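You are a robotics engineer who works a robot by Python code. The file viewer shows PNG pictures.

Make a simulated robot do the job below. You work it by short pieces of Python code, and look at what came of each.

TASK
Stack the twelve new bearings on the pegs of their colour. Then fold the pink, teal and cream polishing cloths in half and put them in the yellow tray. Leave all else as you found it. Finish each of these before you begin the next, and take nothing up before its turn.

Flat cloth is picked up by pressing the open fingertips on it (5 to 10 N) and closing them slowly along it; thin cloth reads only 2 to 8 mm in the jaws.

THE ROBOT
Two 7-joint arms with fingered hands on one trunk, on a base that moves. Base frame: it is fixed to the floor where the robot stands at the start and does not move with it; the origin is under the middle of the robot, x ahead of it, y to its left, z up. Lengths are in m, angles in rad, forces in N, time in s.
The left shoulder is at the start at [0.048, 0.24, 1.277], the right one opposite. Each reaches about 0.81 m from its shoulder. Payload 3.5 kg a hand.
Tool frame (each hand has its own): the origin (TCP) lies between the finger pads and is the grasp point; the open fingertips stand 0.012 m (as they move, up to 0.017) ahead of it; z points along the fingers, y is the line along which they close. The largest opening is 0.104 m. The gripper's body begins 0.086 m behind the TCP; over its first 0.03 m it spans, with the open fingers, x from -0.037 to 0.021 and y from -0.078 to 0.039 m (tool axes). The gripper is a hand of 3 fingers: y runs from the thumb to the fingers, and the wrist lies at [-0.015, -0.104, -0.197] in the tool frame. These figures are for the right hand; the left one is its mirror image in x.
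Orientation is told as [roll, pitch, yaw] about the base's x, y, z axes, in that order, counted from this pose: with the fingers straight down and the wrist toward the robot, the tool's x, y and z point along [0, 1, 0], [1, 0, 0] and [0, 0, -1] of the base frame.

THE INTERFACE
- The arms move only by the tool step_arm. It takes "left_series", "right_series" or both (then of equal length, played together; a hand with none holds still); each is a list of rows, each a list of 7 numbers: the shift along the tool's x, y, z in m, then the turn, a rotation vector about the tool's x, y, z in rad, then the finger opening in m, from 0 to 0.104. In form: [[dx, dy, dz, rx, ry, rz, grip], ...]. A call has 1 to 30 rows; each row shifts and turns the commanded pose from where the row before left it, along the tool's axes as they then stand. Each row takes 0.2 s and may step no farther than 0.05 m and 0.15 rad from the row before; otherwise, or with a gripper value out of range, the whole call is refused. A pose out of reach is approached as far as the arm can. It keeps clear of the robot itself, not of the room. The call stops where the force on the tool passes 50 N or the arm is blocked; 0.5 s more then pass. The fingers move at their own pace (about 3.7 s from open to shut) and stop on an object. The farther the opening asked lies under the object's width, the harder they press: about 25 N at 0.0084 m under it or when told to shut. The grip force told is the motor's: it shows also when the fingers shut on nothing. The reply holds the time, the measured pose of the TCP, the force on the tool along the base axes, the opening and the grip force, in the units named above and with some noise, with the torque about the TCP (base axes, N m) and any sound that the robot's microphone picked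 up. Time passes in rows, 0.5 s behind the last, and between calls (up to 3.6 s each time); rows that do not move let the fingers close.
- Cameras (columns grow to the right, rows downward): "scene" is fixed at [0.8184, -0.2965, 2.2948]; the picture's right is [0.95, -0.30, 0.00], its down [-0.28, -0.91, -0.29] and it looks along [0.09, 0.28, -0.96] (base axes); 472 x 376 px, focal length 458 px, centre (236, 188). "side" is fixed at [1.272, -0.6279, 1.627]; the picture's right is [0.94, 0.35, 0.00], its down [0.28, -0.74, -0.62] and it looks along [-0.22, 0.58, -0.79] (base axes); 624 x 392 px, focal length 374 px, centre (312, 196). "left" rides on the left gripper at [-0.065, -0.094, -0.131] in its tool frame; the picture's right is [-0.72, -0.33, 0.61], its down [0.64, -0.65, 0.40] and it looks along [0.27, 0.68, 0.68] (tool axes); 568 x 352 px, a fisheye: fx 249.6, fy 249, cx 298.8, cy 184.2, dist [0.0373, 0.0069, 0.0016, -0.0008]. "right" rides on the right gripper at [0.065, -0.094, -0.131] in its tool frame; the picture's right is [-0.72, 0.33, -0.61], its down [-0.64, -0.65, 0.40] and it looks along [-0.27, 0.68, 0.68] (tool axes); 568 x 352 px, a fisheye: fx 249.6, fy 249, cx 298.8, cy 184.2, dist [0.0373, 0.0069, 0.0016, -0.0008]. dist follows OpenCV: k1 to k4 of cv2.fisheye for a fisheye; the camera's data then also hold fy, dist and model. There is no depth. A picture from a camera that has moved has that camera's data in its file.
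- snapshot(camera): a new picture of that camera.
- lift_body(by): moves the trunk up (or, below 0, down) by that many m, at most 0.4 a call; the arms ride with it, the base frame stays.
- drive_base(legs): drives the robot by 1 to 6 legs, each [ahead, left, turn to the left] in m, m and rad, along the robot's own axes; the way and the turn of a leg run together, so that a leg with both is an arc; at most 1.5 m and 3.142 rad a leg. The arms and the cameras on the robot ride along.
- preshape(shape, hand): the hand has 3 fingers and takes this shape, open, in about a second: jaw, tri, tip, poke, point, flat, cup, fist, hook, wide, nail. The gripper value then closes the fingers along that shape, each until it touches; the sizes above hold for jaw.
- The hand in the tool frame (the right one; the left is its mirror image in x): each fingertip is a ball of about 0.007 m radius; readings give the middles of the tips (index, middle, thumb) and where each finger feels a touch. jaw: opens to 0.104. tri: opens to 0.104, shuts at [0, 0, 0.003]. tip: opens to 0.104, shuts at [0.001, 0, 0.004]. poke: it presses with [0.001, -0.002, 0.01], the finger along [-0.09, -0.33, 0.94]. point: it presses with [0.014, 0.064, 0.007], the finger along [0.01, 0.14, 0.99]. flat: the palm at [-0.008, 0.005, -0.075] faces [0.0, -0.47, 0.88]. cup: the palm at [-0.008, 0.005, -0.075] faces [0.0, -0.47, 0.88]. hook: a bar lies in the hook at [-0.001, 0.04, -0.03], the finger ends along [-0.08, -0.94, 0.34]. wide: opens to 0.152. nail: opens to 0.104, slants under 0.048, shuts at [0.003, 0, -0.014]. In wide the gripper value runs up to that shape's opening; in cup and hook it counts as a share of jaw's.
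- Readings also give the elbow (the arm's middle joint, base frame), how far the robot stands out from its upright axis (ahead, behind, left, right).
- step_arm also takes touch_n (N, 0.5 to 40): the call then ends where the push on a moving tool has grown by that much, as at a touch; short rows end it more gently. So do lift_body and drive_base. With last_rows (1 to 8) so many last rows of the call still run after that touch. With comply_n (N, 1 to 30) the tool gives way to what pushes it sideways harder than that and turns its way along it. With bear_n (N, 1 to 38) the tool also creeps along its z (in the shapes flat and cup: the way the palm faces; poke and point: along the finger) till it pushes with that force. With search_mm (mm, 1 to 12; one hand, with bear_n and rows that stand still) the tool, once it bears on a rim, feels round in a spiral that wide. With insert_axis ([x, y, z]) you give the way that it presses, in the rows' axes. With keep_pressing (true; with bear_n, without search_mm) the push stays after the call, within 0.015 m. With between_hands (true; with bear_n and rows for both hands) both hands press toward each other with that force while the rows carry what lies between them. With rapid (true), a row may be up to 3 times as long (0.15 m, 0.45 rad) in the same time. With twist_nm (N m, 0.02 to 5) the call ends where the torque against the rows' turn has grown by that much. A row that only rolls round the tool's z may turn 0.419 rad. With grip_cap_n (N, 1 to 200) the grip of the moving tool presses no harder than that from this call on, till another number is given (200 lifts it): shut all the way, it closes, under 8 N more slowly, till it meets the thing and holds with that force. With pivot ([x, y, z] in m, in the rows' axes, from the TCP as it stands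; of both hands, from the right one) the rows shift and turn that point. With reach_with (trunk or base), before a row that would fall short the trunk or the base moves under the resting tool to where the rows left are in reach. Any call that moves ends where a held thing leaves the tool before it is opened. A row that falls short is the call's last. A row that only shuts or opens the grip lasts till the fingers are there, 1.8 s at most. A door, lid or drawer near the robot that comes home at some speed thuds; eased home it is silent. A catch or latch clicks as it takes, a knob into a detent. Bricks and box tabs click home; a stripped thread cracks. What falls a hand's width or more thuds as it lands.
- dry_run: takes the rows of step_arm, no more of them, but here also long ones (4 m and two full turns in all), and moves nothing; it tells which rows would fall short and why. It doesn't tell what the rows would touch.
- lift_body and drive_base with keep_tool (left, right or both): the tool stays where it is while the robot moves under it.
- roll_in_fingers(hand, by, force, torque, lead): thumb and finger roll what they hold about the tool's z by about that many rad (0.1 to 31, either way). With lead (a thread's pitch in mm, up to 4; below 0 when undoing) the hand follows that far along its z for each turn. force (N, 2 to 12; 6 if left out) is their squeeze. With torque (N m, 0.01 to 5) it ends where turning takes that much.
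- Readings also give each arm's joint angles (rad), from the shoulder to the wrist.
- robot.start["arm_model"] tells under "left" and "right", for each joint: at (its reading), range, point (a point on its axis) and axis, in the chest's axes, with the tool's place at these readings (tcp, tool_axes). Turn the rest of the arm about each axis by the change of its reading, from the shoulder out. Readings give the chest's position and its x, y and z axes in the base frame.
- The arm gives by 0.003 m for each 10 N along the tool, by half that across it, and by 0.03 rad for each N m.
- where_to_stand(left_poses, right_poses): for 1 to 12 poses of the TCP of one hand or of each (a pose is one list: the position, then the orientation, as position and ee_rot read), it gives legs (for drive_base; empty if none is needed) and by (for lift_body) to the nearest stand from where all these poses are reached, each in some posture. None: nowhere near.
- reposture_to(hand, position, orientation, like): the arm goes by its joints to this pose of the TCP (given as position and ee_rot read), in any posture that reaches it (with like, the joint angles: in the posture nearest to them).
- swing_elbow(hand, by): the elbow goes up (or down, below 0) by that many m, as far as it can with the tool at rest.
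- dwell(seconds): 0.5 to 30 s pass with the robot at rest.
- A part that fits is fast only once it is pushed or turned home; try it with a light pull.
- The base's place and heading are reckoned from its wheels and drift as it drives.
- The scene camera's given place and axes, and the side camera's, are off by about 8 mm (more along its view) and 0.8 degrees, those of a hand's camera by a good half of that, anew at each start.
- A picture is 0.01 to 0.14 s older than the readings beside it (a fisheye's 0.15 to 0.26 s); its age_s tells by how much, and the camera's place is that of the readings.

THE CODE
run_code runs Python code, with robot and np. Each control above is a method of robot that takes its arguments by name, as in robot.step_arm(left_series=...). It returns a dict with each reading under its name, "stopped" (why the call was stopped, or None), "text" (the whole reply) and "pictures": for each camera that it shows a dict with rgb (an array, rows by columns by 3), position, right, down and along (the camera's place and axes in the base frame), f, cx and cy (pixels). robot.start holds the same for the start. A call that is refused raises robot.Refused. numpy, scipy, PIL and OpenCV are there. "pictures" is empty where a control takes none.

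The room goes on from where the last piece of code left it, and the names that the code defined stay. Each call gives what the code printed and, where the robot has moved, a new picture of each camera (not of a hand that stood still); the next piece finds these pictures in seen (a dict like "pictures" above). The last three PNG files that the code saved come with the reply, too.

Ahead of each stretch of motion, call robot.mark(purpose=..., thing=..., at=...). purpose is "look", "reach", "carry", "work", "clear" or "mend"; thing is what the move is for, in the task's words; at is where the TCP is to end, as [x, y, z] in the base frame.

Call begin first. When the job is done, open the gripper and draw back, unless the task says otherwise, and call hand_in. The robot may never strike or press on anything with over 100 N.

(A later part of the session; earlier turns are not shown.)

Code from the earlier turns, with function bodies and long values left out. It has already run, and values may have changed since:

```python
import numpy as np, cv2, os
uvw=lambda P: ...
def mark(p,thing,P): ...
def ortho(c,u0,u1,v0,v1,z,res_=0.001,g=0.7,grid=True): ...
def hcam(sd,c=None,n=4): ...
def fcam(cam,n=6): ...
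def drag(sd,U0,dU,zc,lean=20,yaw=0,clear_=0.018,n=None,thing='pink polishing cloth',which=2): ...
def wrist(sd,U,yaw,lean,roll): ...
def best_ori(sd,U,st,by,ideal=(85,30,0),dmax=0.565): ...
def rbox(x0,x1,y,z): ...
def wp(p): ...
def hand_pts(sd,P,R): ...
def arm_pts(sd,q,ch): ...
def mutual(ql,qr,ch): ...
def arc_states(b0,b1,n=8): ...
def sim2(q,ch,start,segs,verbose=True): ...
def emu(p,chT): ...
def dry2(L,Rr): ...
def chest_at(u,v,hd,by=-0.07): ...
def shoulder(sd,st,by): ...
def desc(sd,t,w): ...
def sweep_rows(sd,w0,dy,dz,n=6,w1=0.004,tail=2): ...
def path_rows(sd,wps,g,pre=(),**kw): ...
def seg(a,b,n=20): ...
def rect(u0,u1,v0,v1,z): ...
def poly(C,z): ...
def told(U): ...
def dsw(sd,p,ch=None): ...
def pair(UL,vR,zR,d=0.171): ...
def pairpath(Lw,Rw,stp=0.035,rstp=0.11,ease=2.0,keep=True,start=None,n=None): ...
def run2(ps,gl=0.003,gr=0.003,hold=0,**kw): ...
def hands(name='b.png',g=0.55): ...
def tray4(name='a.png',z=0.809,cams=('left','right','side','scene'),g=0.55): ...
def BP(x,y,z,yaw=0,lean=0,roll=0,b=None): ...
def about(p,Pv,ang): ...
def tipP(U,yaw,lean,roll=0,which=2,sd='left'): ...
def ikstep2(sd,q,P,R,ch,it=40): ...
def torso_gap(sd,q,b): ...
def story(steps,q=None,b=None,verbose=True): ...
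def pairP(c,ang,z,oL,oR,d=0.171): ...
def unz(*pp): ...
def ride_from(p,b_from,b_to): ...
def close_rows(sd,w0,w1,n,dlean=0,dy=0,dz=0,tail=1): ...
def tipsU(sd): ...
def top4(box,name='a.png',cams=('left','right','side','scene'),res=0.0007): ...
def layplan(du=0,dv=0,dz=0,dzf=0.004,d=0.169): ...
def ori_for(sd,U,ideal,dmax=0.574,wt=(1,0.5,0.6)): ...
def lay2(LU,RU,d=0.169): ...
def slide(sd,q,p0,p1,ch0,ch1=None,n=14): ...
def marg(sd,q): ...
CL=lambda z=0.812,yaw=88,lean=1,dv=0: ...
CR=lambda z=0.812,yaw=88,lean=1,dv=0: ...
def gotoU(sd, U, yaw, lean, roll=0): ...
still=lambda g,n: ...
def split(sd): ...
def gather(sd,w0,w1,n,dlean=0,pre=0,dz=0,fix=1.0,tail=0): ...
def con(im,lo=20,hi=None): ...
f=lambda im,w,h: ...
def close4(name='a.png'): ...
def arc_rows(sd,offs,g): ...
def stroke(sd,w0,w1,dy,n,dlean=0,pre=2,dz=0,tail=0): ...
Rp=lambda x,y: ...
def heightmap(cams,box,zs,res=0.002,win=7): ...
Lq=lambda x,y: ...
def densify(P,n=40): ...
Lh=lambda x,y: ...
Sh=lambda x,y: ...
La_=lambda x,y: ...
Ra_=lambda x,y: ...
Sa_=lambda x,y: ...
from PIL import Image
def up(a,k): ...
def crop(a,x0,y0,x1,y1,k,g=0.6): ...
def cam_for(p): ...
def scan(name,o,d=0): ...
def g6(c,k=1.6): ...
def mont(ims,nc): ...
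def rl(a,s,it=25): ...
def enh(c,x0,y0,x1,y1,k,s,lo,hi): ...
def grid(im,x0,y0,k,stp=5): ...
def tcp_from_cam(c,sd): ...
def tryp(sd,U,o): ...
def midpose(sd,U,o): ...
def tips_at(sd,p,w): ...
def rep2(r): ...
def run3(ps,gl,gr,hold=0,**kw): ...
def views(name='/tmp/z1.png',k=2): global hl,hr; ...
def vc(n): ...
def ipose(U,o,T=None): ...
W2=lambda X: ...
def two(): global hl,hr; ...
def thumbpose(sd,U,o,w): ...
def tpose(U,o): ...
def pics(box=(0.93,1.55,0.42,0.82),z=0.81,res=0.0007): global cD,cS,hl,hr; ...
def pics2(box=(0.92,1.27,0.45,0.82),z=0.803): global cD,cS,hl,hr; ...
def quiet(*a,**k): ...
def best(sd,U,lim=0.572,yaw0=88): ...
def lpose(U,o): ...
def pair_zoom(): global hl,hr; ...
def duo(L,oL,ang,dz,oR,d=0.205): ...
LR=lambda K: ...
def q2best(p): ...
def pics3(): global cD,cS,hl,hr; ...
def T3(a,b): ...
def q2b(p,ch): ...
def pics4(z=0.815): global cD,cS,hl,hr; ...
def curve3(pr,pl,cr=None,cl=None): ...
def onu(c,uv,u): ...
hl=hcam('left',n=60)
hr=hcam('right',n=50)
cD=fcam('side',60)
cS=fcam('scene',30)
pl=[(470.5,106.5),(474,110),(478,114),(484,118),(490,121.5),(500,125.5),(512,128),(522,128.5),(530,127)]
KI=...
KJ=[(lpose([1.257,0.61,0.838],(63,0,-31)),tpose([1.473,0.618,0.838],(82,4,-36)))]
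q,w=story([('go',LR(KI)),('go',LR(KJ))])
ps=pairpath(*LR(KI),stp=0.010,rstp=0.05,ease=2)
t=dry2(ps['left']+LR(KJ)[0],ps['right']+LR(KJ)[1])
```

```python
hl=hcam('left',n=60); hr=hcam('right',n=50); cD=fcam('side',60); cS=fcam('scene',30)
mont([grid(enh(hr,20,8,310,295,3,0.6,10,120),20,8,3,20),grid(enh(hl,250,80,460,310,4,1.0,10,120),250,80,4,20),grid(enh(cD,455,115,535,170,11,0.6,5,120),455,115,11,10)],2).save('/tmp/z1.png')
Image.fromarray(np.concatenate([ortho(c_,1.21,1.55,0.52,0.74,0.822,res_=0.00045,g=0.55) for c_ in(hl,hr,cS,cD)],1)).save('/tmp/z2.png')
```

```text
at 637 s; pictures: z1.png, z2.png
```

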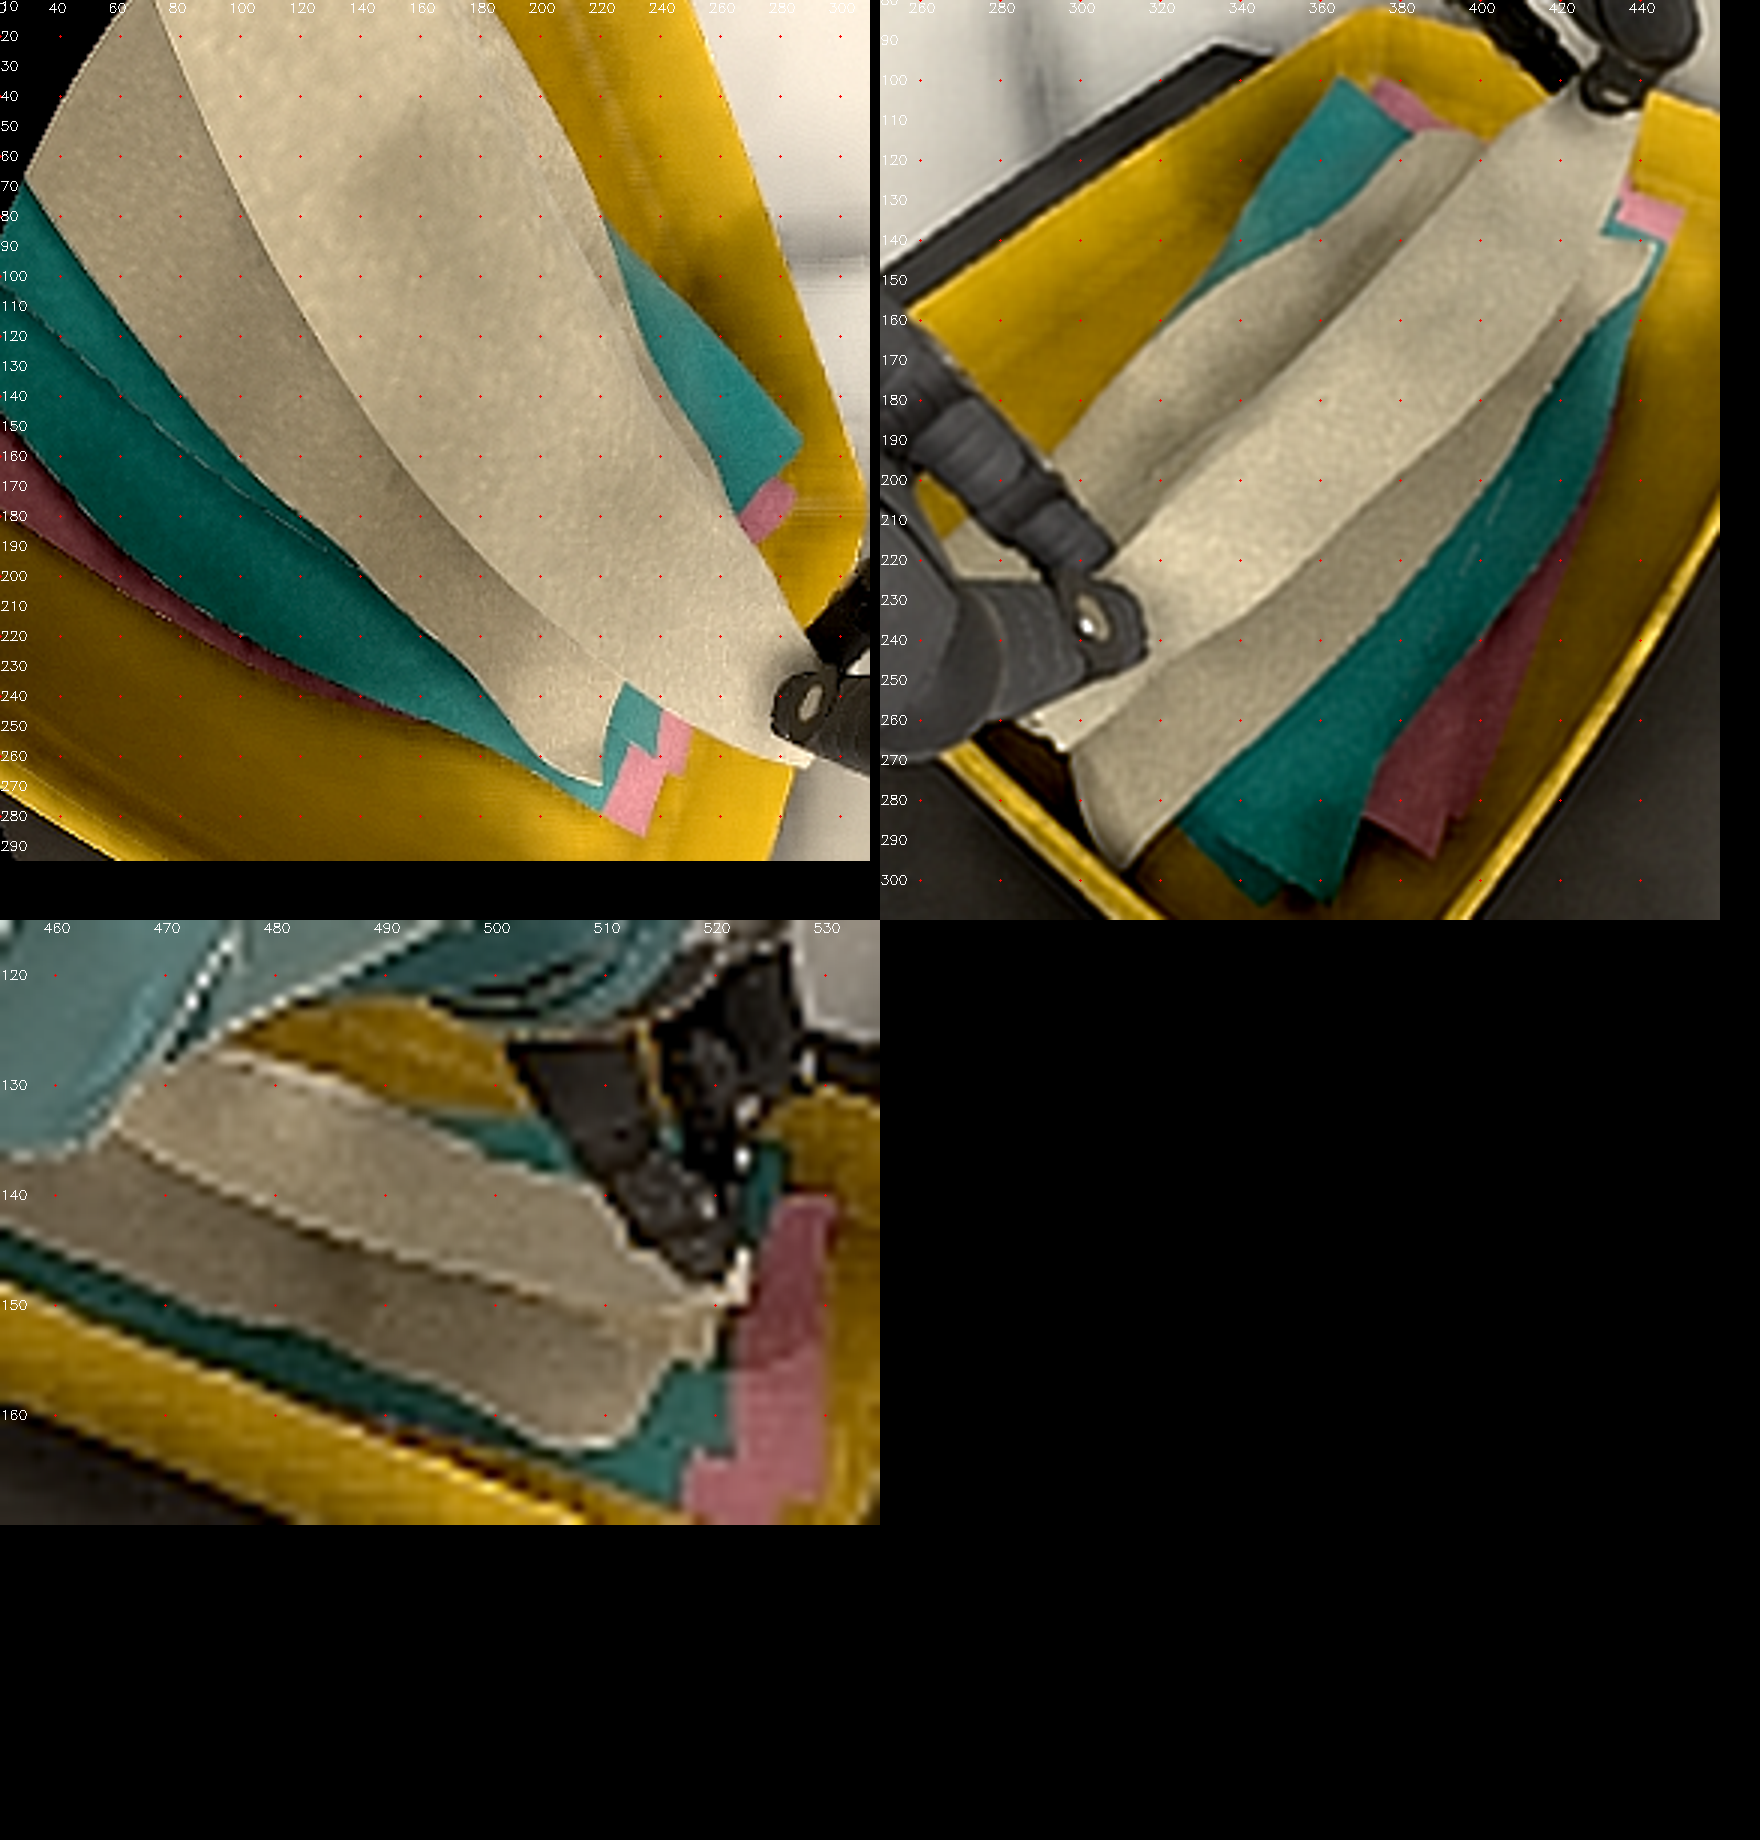

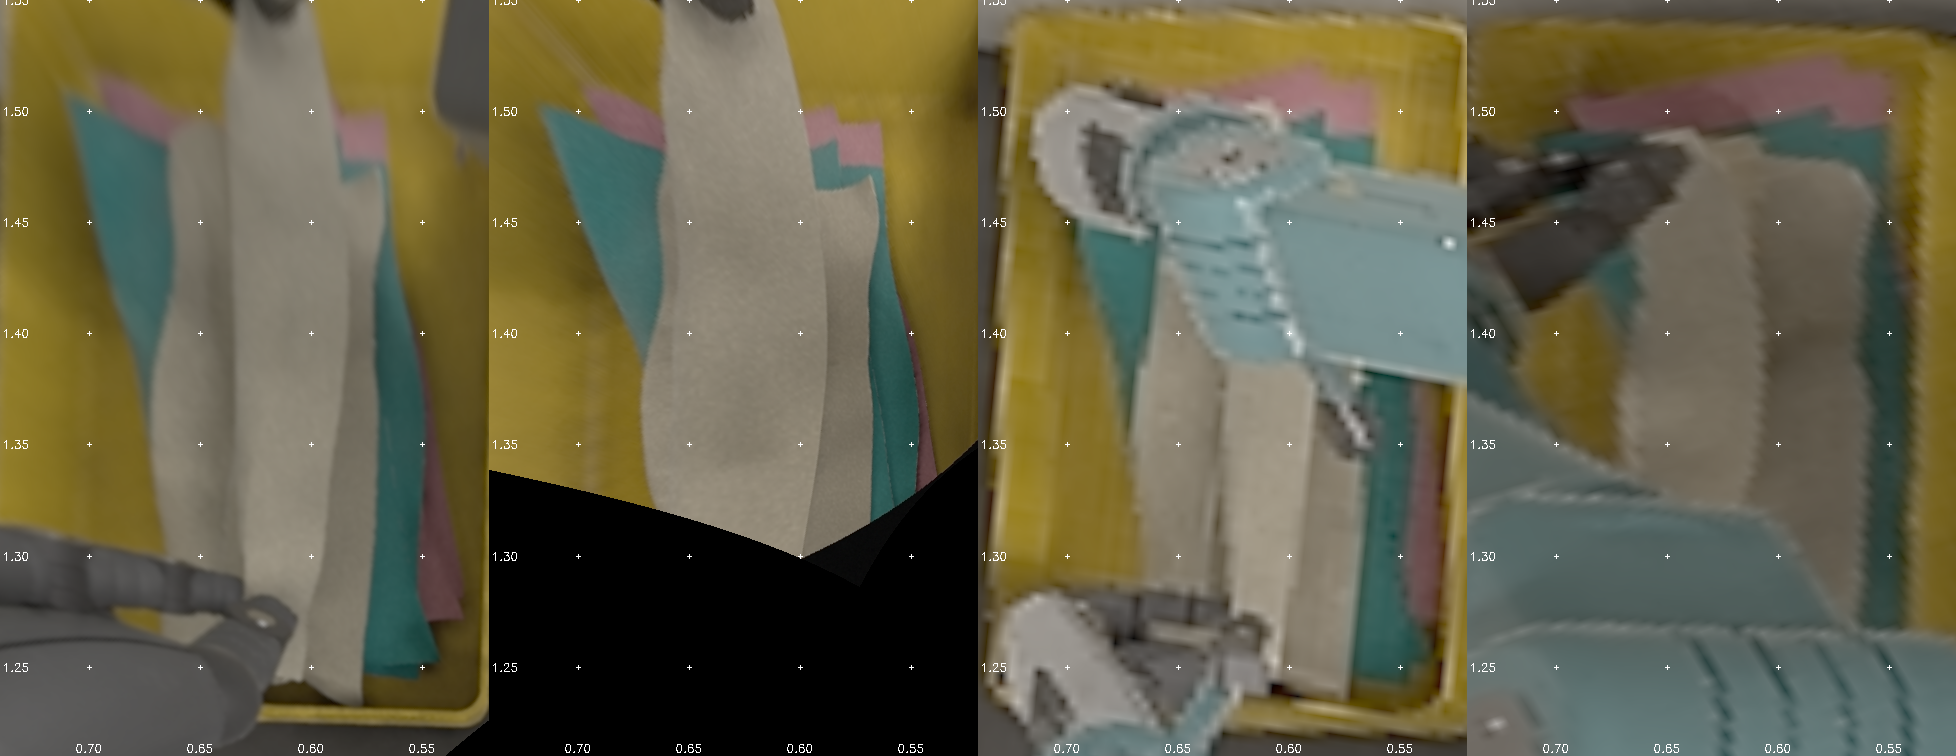

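```python
oL3=(62,2,-31)
KR=[(lpose([1.263,0.595,0.95],oL3),tpose([1.478,0.598,0.942],(83,5,-29))),(lpose([1.272,0.573,1.035],oL3),tpose([1.488,0.572,1.026],(85,5,-21))),(lpose([1.274,0.545,1.058],oL3),tpose([1.490,0.540,1.048],(86,5,-19)))]
KE=[(lpose([1.274,0.546,1.02],oL3),tpose([1.490,0.541,1.002],(85,6,-22))),(lpose([1.272,0.575,0.985],oL3),tpose([1.487,0.57,0.965],(82,8,-29)))]
KG=[(lpose([1.266,0.64,0.935],(64,2,-31)),tpose([1.478,0.64,0.918],(78,11,-35))),(lpose([1.260,0.662,0.898],(64,2,-31)),tpose([1.470,0.662,0.885],(74,14,-38)))]
KI=[(lpose([1.259,0.62,0.868],(62,2,-31)),tpose([1.472,0.625,0.86],(78,10,-37))),(lpose([1.259,0.578,0.842],(58,2,-31)),tpose([1.476,0.585,0.838],(82,4,-35)))]
q,w=story([('go',LR(K)) for K in(KR,KE,KG,KI)]); print(['%.3f %.3f'%(dsw('left',k[0]),dsw('right',k[1])) for k in KR+KE+KG+KI])
ps=pairpath(*LR(KR),stp=0.016,rstp=0.05,ease=2.5); t=dry2(ps['left'],ps['right']); print(len(ps['left']),t)
al=KE+KG+KI; print(dry2(ps['left']+LR(al)[0],ps['right']+LR(al)[1]))
print([round(float(np.linalg.norm(a[0]+a[1][:,2]*0.003-b[0]-b[1][:,2]*0.003)),3) for a,b in zip(ps['left'],ps['right'])])
```

```text
go cab/fan/wall/mutual/torso [0.062 0.073 0.051 0.079 0.089] err 0.0002 
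   L [1.26 0.55 1.06] elb [0.84 0.56 1.2 ] [ 1.65 -0.24 -1.45  1.05  0.82 -1.09  1.69] 
   R [1.48 0.54 1.05] elb [1.29 0.18 1.21] [ 1.69  0.86 -1.46  1.06  1.46 -0.87 -0.39]
go cab/fan/wall/mutual/torso [0.113 0.082 0.051 0.101 0.102] err 0.0001 
   L [1.26 0.58 0.99] elb [0.83 0.56 1.16] [ 1.53 -0.22 -1.52  0.97  0.75 -0.94  1.68] 
   R [1.48 0.57 0.97] elb [1.29 0.19 1.17] [ 1.55  0.79 -1.58  1.14  0.95 -0.64  0.09]
go cab/fan/wall/mutual/torso [0.076 0.081 0.054 0.043 0.086] err 0.0002 
   L [1.25 0.66 0.9 ] elb [0.84 0.54 1.12] [ 1.39 -0.28 -1.53  0.51  0.85 -0.61  1.39] 
   R [1.46 0.66 0.89] elb [1.19 0.32 1.11] [ 1.37  0.23 -1.57  0.41  0.39 -0.47  0.57]
go cab/fan/wall/mutual/torso [0.042 0.091 0.066 0.047 0.075] err 0.0002 
   L [1.25 0.58 0.85] elb [0.83 0.53 1.09] [ 1.27 -0.26 -1.64  0.71  0.62 -0.6   1.63] 
   R [1.47 0.59 0.84] elb [1.25 0.25 1.11] [ 1.35  0.55 -1.66  0.83  0.64 -0.48  0.33]
['0.542 0.542', '0.536 0.542', '0.530 0.530', '0.531 0.520', '0.539 0.519', '0.563 0.560', '0.575 0.579', '0.567 0.563', '0.563 0.553']
16 ['every row is in reach']
['every row is in reach']
[0.217, 0.217, 0.217, 0.217, 0.217, 0.217, 0.217, 0.217, 0.217, 0.217, 0.217, 0.218, 0.218, 0.218, 0.218, 0.218]
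at 637 s; pictures: scene, side
```

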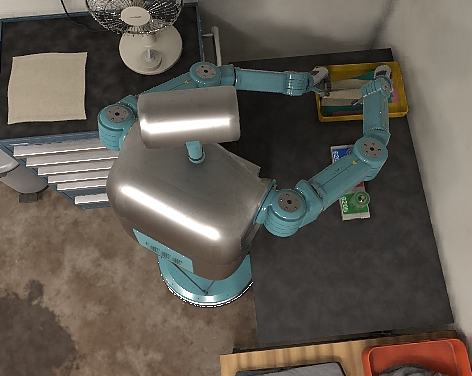

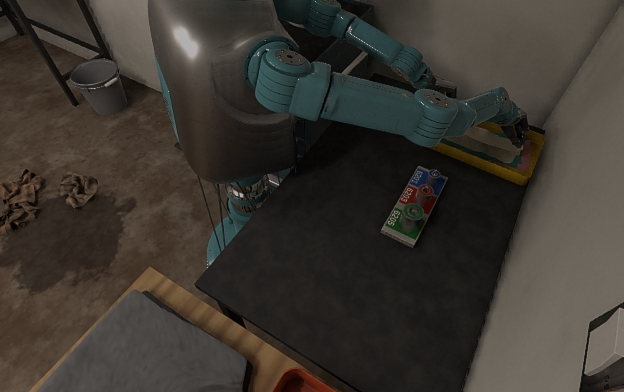

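```python
KR=[(lpose([1.263,0.595,0.95],oL3),tpose([1.478,0.598,0.942],(83,5,-29))),(lpose([1.272,0.578,1.038],oL3),tpose([1.488,0.576,1.027],(85,5,-21))),(lpose([1.274,0.547,1.052],oL3),tpose([1.490,0.541,1.040],(86,5,-19)))]
ps=pairpath(*LR(KR),stp=0.016,rstp=0.05,ease=2.5); t=dry2(ps['left'],ps['right']); print(len(ps['left']),t)
if t[0]=='every row is in reach':
    mark('mend','cream polishing cloth',KR[-1][1][0])
    r=run3(ps,0.0,0.0,hold=1); pics4()
```

```text
16 ['every row is in reach']
t 640.2 None
  left [1.2631 0.5475 1.0547] F [1.3, 0.7, -1.3] w 0.0065 gf 8.0 elb [0.84 0.56 1.2 ] tips [[1.278, 0.552, 1.053], [1.238, 0.561, 1.101], [1.27, 0.539, 1.052]]
  right [1.4802 0.542  1.0431] F [1.1, -0.7, 0.7] w 0.0046 gf 3.4 elb [1.29 0.18 1.2 ] tips [[1.49, 0.548, 1.04], [1.479, 0.534, 1.097], [1.49, 0.532, 1.041]]
   {'cab': 0.156, 'fan': 0.08, 'wall': 0.251, 'tab': 0.244} []
at 642 s; pictures: scene, right, left, side, z1.png
```

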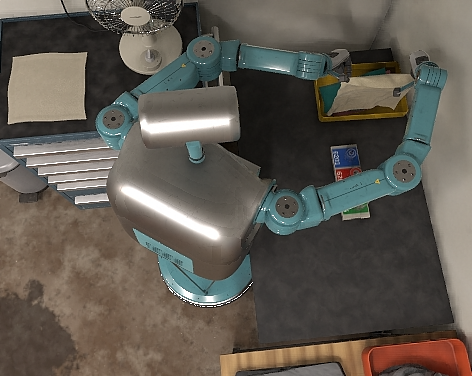

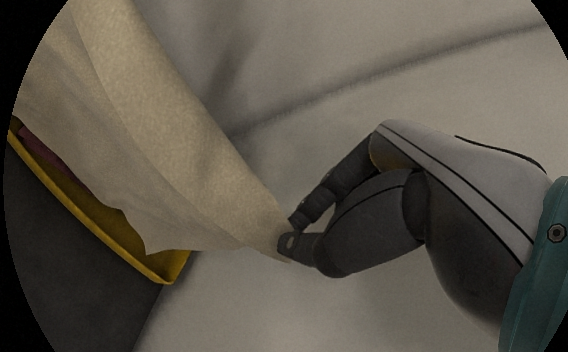

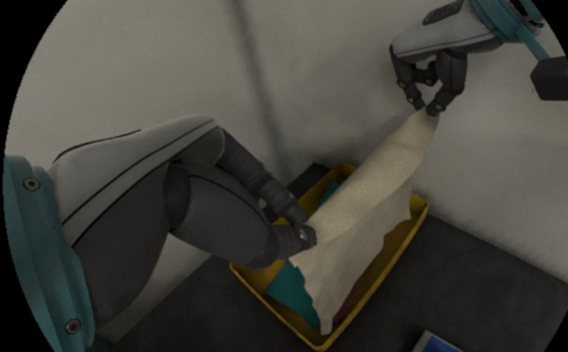

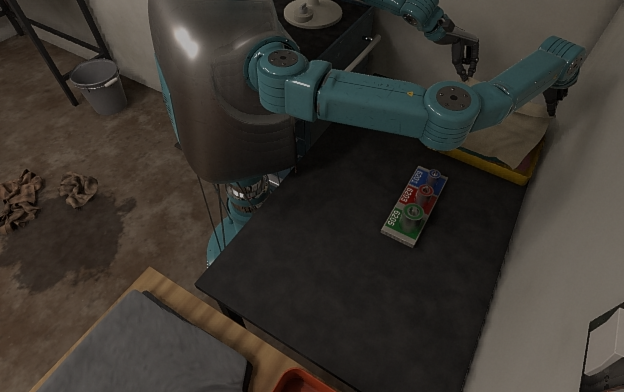

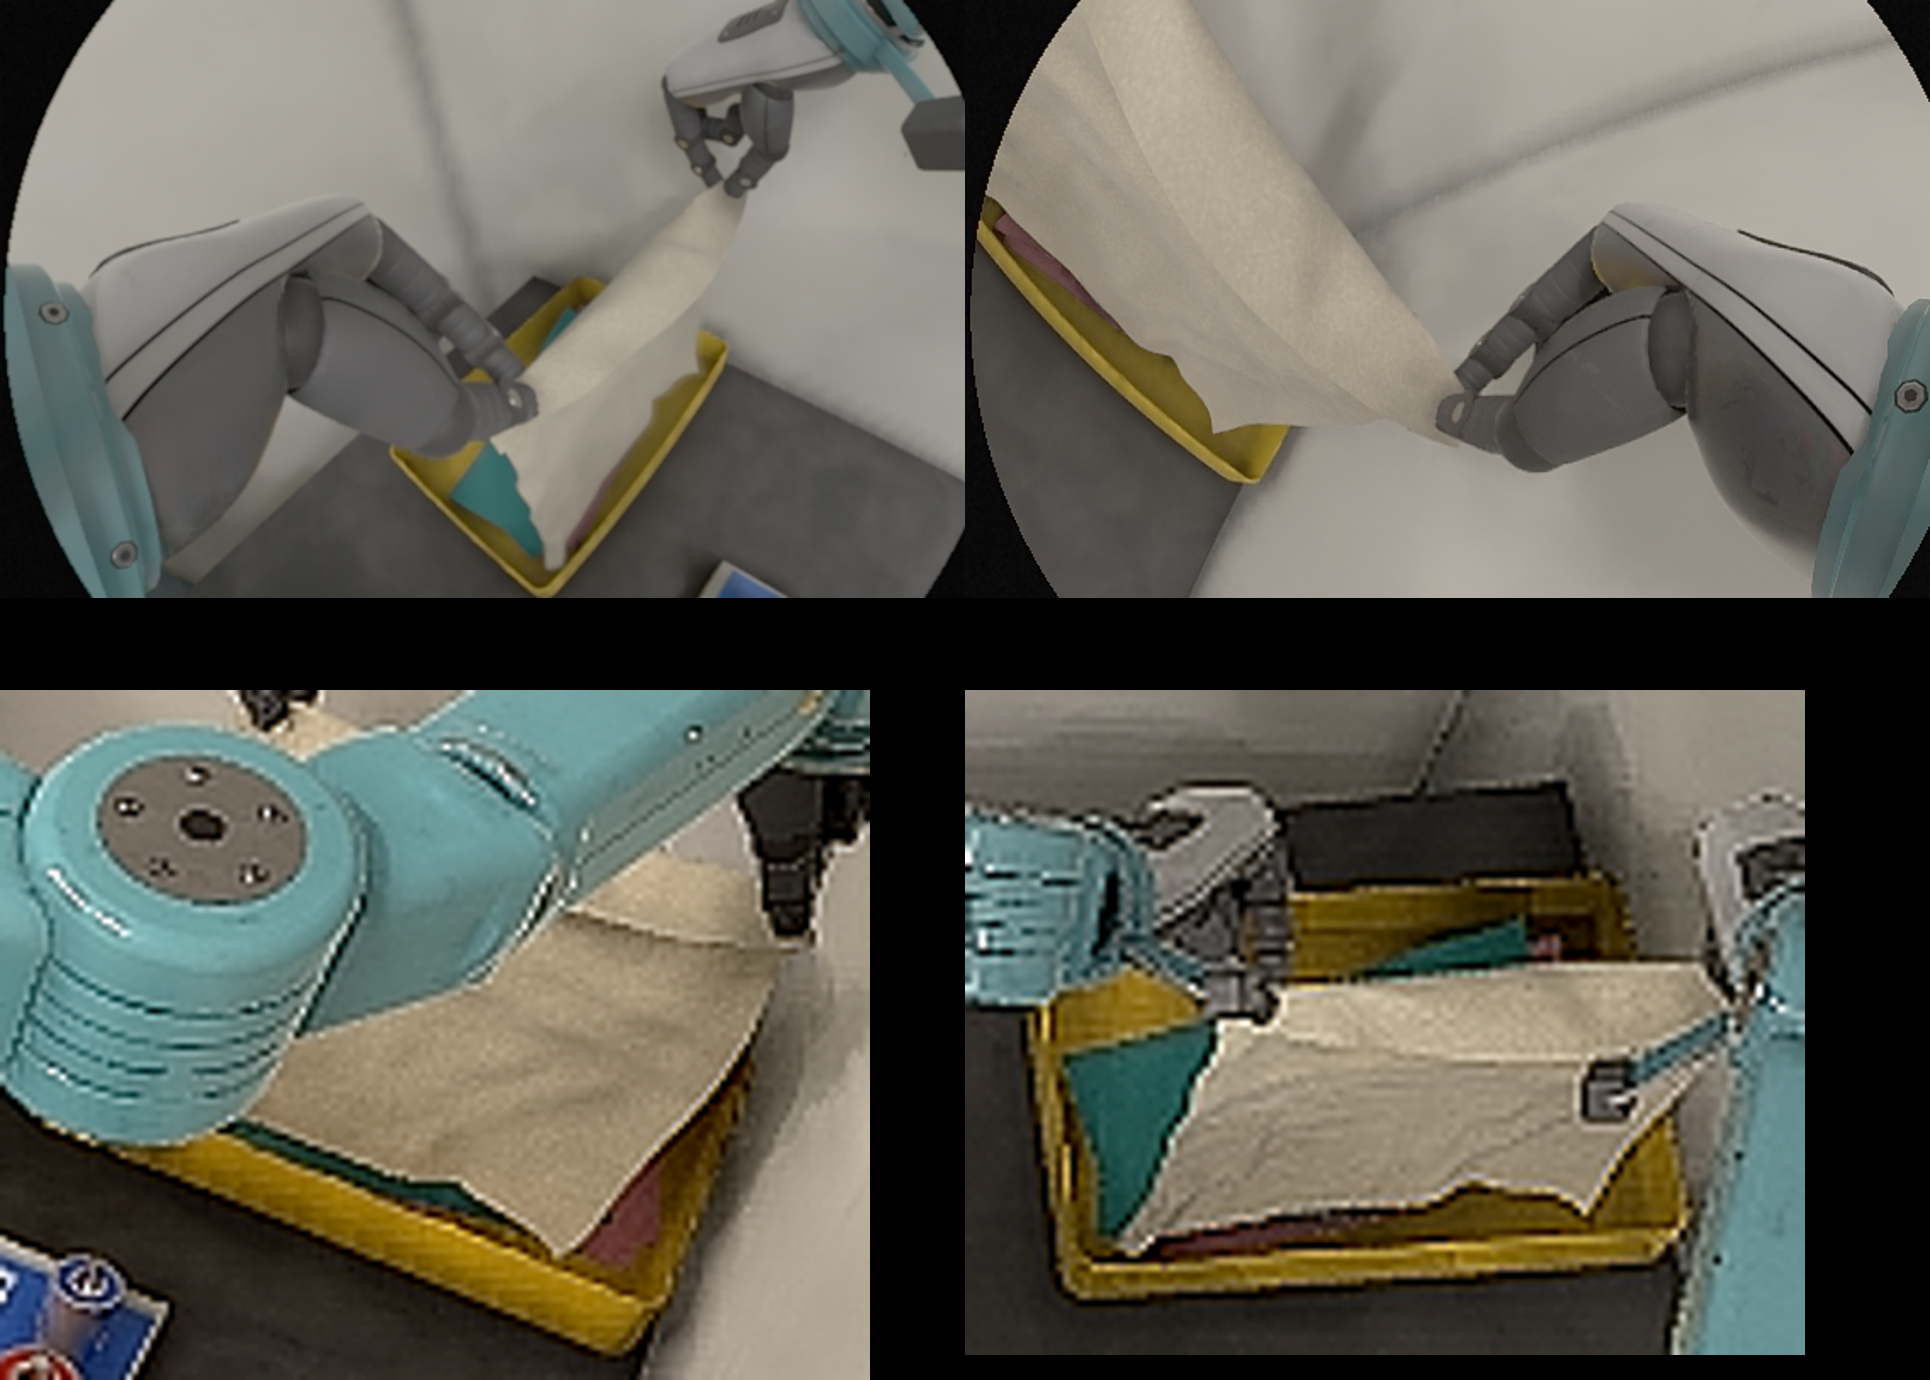

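```python
for k,a_,b_ in(('B2',(412,219),(146,254.5)),): print(k,*T3(a_,b_))
KE=[(lpose([1.273,0.549,1.026],oL3),tpose([1.489,0.543,1.008],(85,6,-21))),(lpose([1.273,0.563,1.001],oL3),tpose([1.488,0.557,0.983],(84,7,-25))),(lpose([1.271,0.592,0.974],oL3),tpose([1.486,0.587,0.957],(82,8,-29)))]
ps=pairpath(*LR(KE),stp=0.011,rstp=0.05,ease=2); t=dry2(ps['left'],ps['right']); print(len(ps['left']),t)
if t[0]=='every row is in reach':
    mark('mend','cream polishing cloth',KE[-1][1][0])
    r=run3(ps,0.0,0.0); pics4()
    Image.fromarray(np.concatenate([ortho(c_,1.21,1.55,0.50,0.70,0.812,res_=0.00045,g=0.55) for c_ in(hl,hr,cS,cD)],1)).save('/tmp/z2.png')
```

```text
B2 [1.4797 0.5254 0.8428] [0.0002 0.0002]
12 ['every row is in reach']
t 645.1 None
  left [1.2602 0.5928 0.9769] F [0.8, -0.9, -1.0] w 0.0065 gf 8.2 elb [0.83 0.56 1.16] tips [[1.276, 0.597, 0.975], [1.235, 0.606, 1.023], [1.267, 0.585, 0.974]]
  right [1.4759 0.587  0.9592] F [1.0, -1.4, 1.1] w 0.0046 gf 3.8 elb [1.28 0.21 1.16] tips [[1.487, 0.593, 0.957], [1.464, 0.579, 1.01], [1.486, 0.577, 0.957]]
   {'cab': 0.115, 'fan': 0.076, 'wall': 0.254, 'tab': 0.18} []
at 645 s; pictures: scene, right, left, side, z1.png, z2.png
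```

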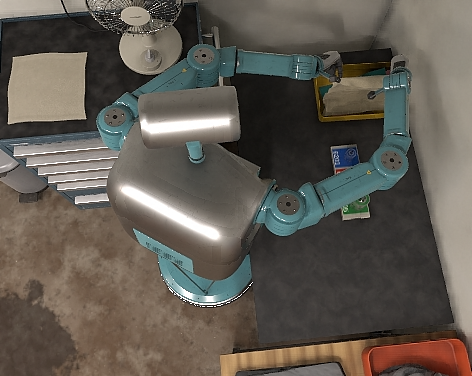

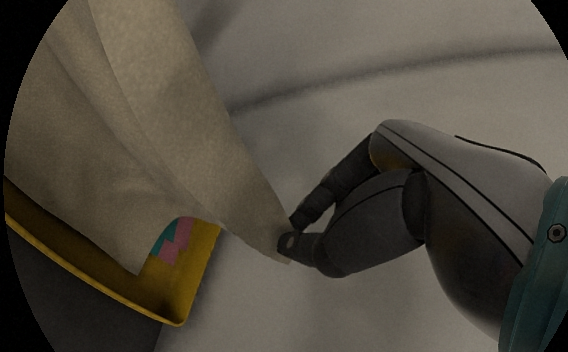

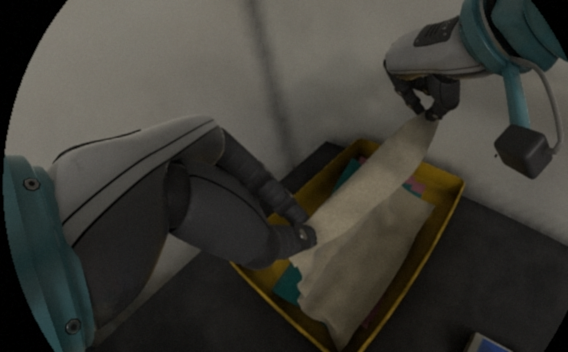

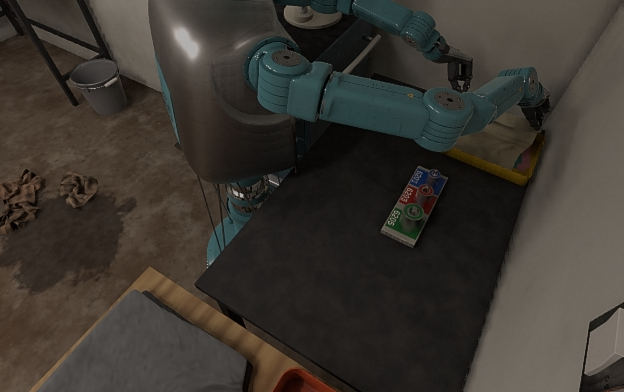

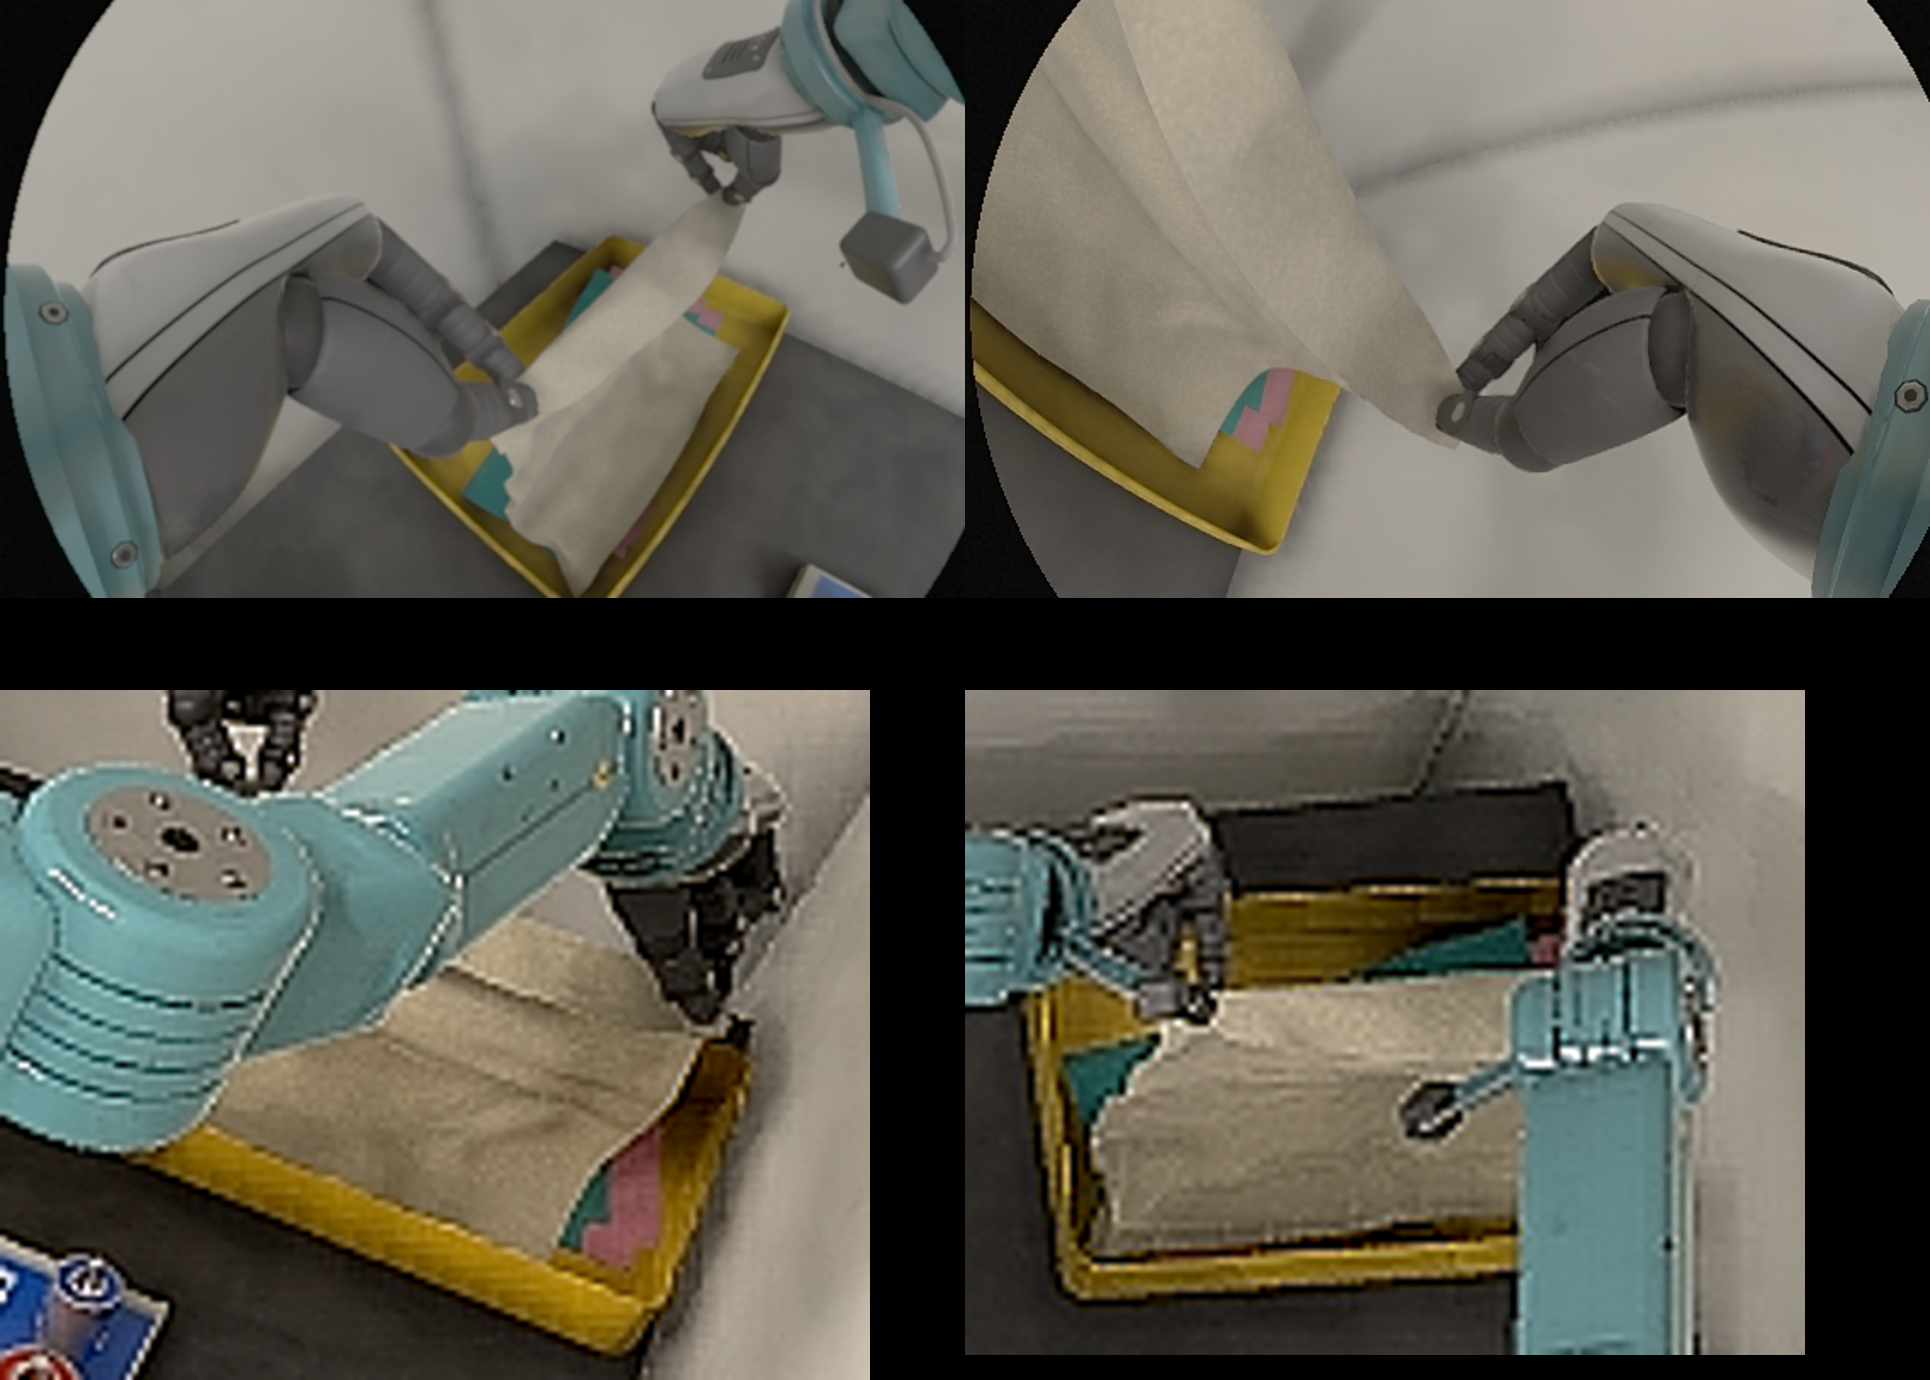

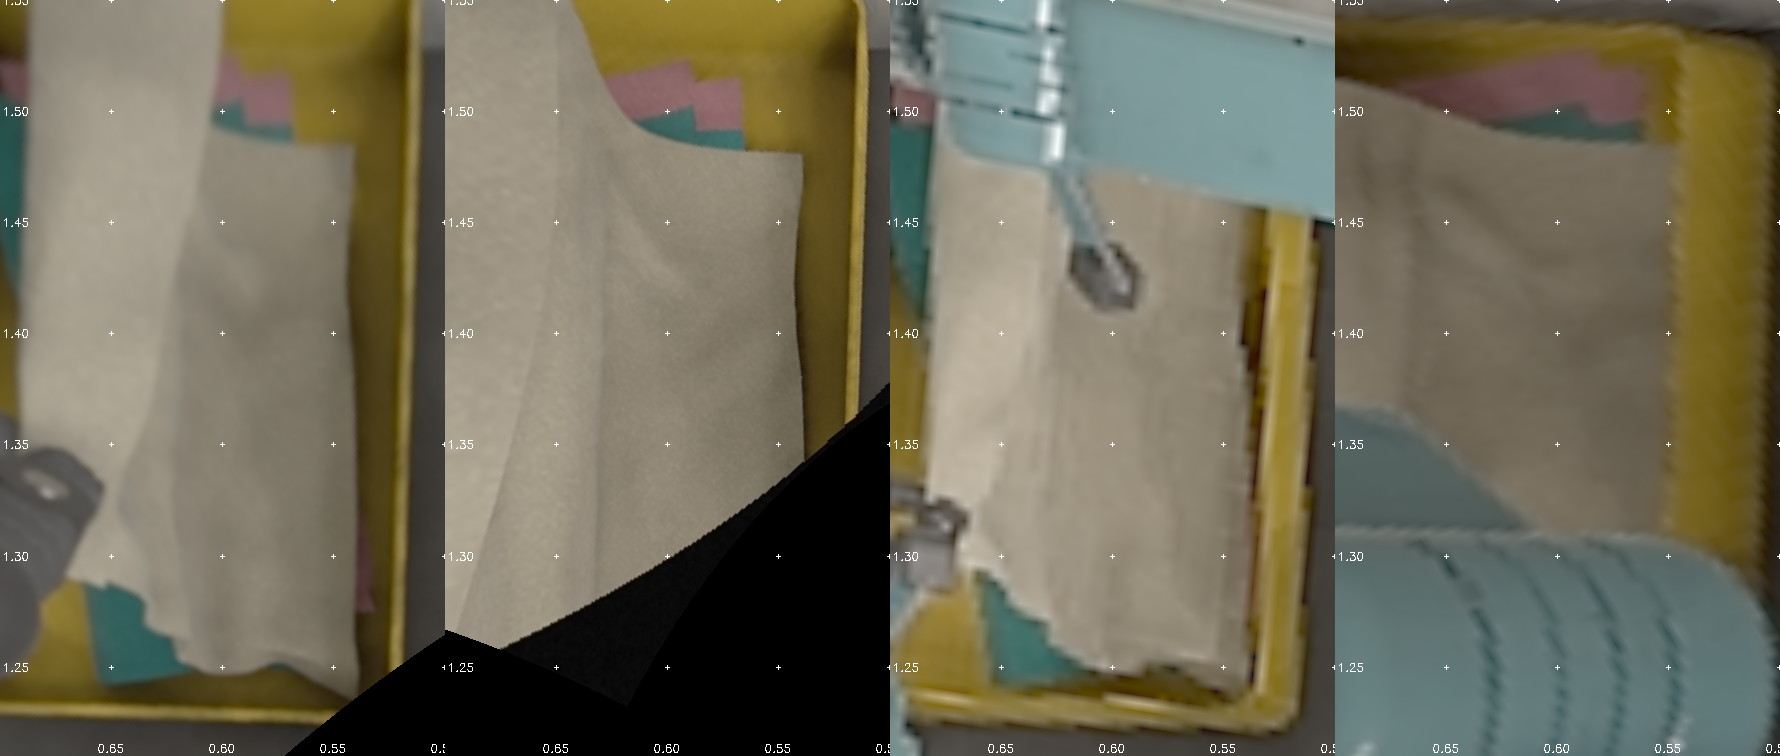

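```python
KG=[(lpose([1.267,0.64,0.937],(64,2,-31)),tpose([1.479,0.638,0.92],(78,11,-35))),(lpose([1.262,0.662,0.912],(64,2,-31)),tpose([1.472,0.662,0.896],(74,14,-38))),(lpose([1.261,0.657,0.897],(64,2,-31)),tpose([1.471,0.655,0.882],(74,14,-38)))]
print(['%.3f %.3f'%(dsw('left',k[0]),dsw('right',k[1])) for k in KG])
ps=pairpath(*LR(KG),stp=0.011,rstp=0.05,ease=2); t=dry2(ps['left'],ps['right']); print(len(ps['left']),t)
def orth4(z=0.818,box=(1.21,1.55,0.50,0.72)): Image.fromarray(np.concatenate([ortho(c_,*box,z,res_=0.00045,g=0.55) for c_ in(hl,hr,cS,cD)],1)).save('/tmp/z2.png')
if t[0]=='every row is in reach':
    mark('mend','cream polishing cloth',KG[-1][1][0])
    r=run3(ps,0.0,0.0); pics4(); orth4()
```

```text
['0.563 0.558', '0.572 0.576', '0.573 0.574']
13 ['every row is in reach']
t 648.4 None
  left [1.2495 0.6579 0.9001] F [1.1, 0.0, -0.6] w 0.0065 gf 8.1 elb [0.83 0.55 1.12] tips [[1.265, 0.662, 0.898], [1.224, 0.67, 0.946], [1.257, 0.65, 0.897]]
  right [1.4609 0.6552 0.8844] F [0.5, -1.0, 1.2] w 0.0046 gf 3.8 elb [1.2  0.31 1.11] tips [[1.473, 0.661, 0.883], [1.44, 0.648, 0.93], [1.47, 0.646, 0.881]]
   {'cab': 0.074, 'fan': 0.095, 'wall': 0.228, 'tab': 0.102} []
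at 649 s; pictures: scene, right, left, side, z1.png, z2.png
```

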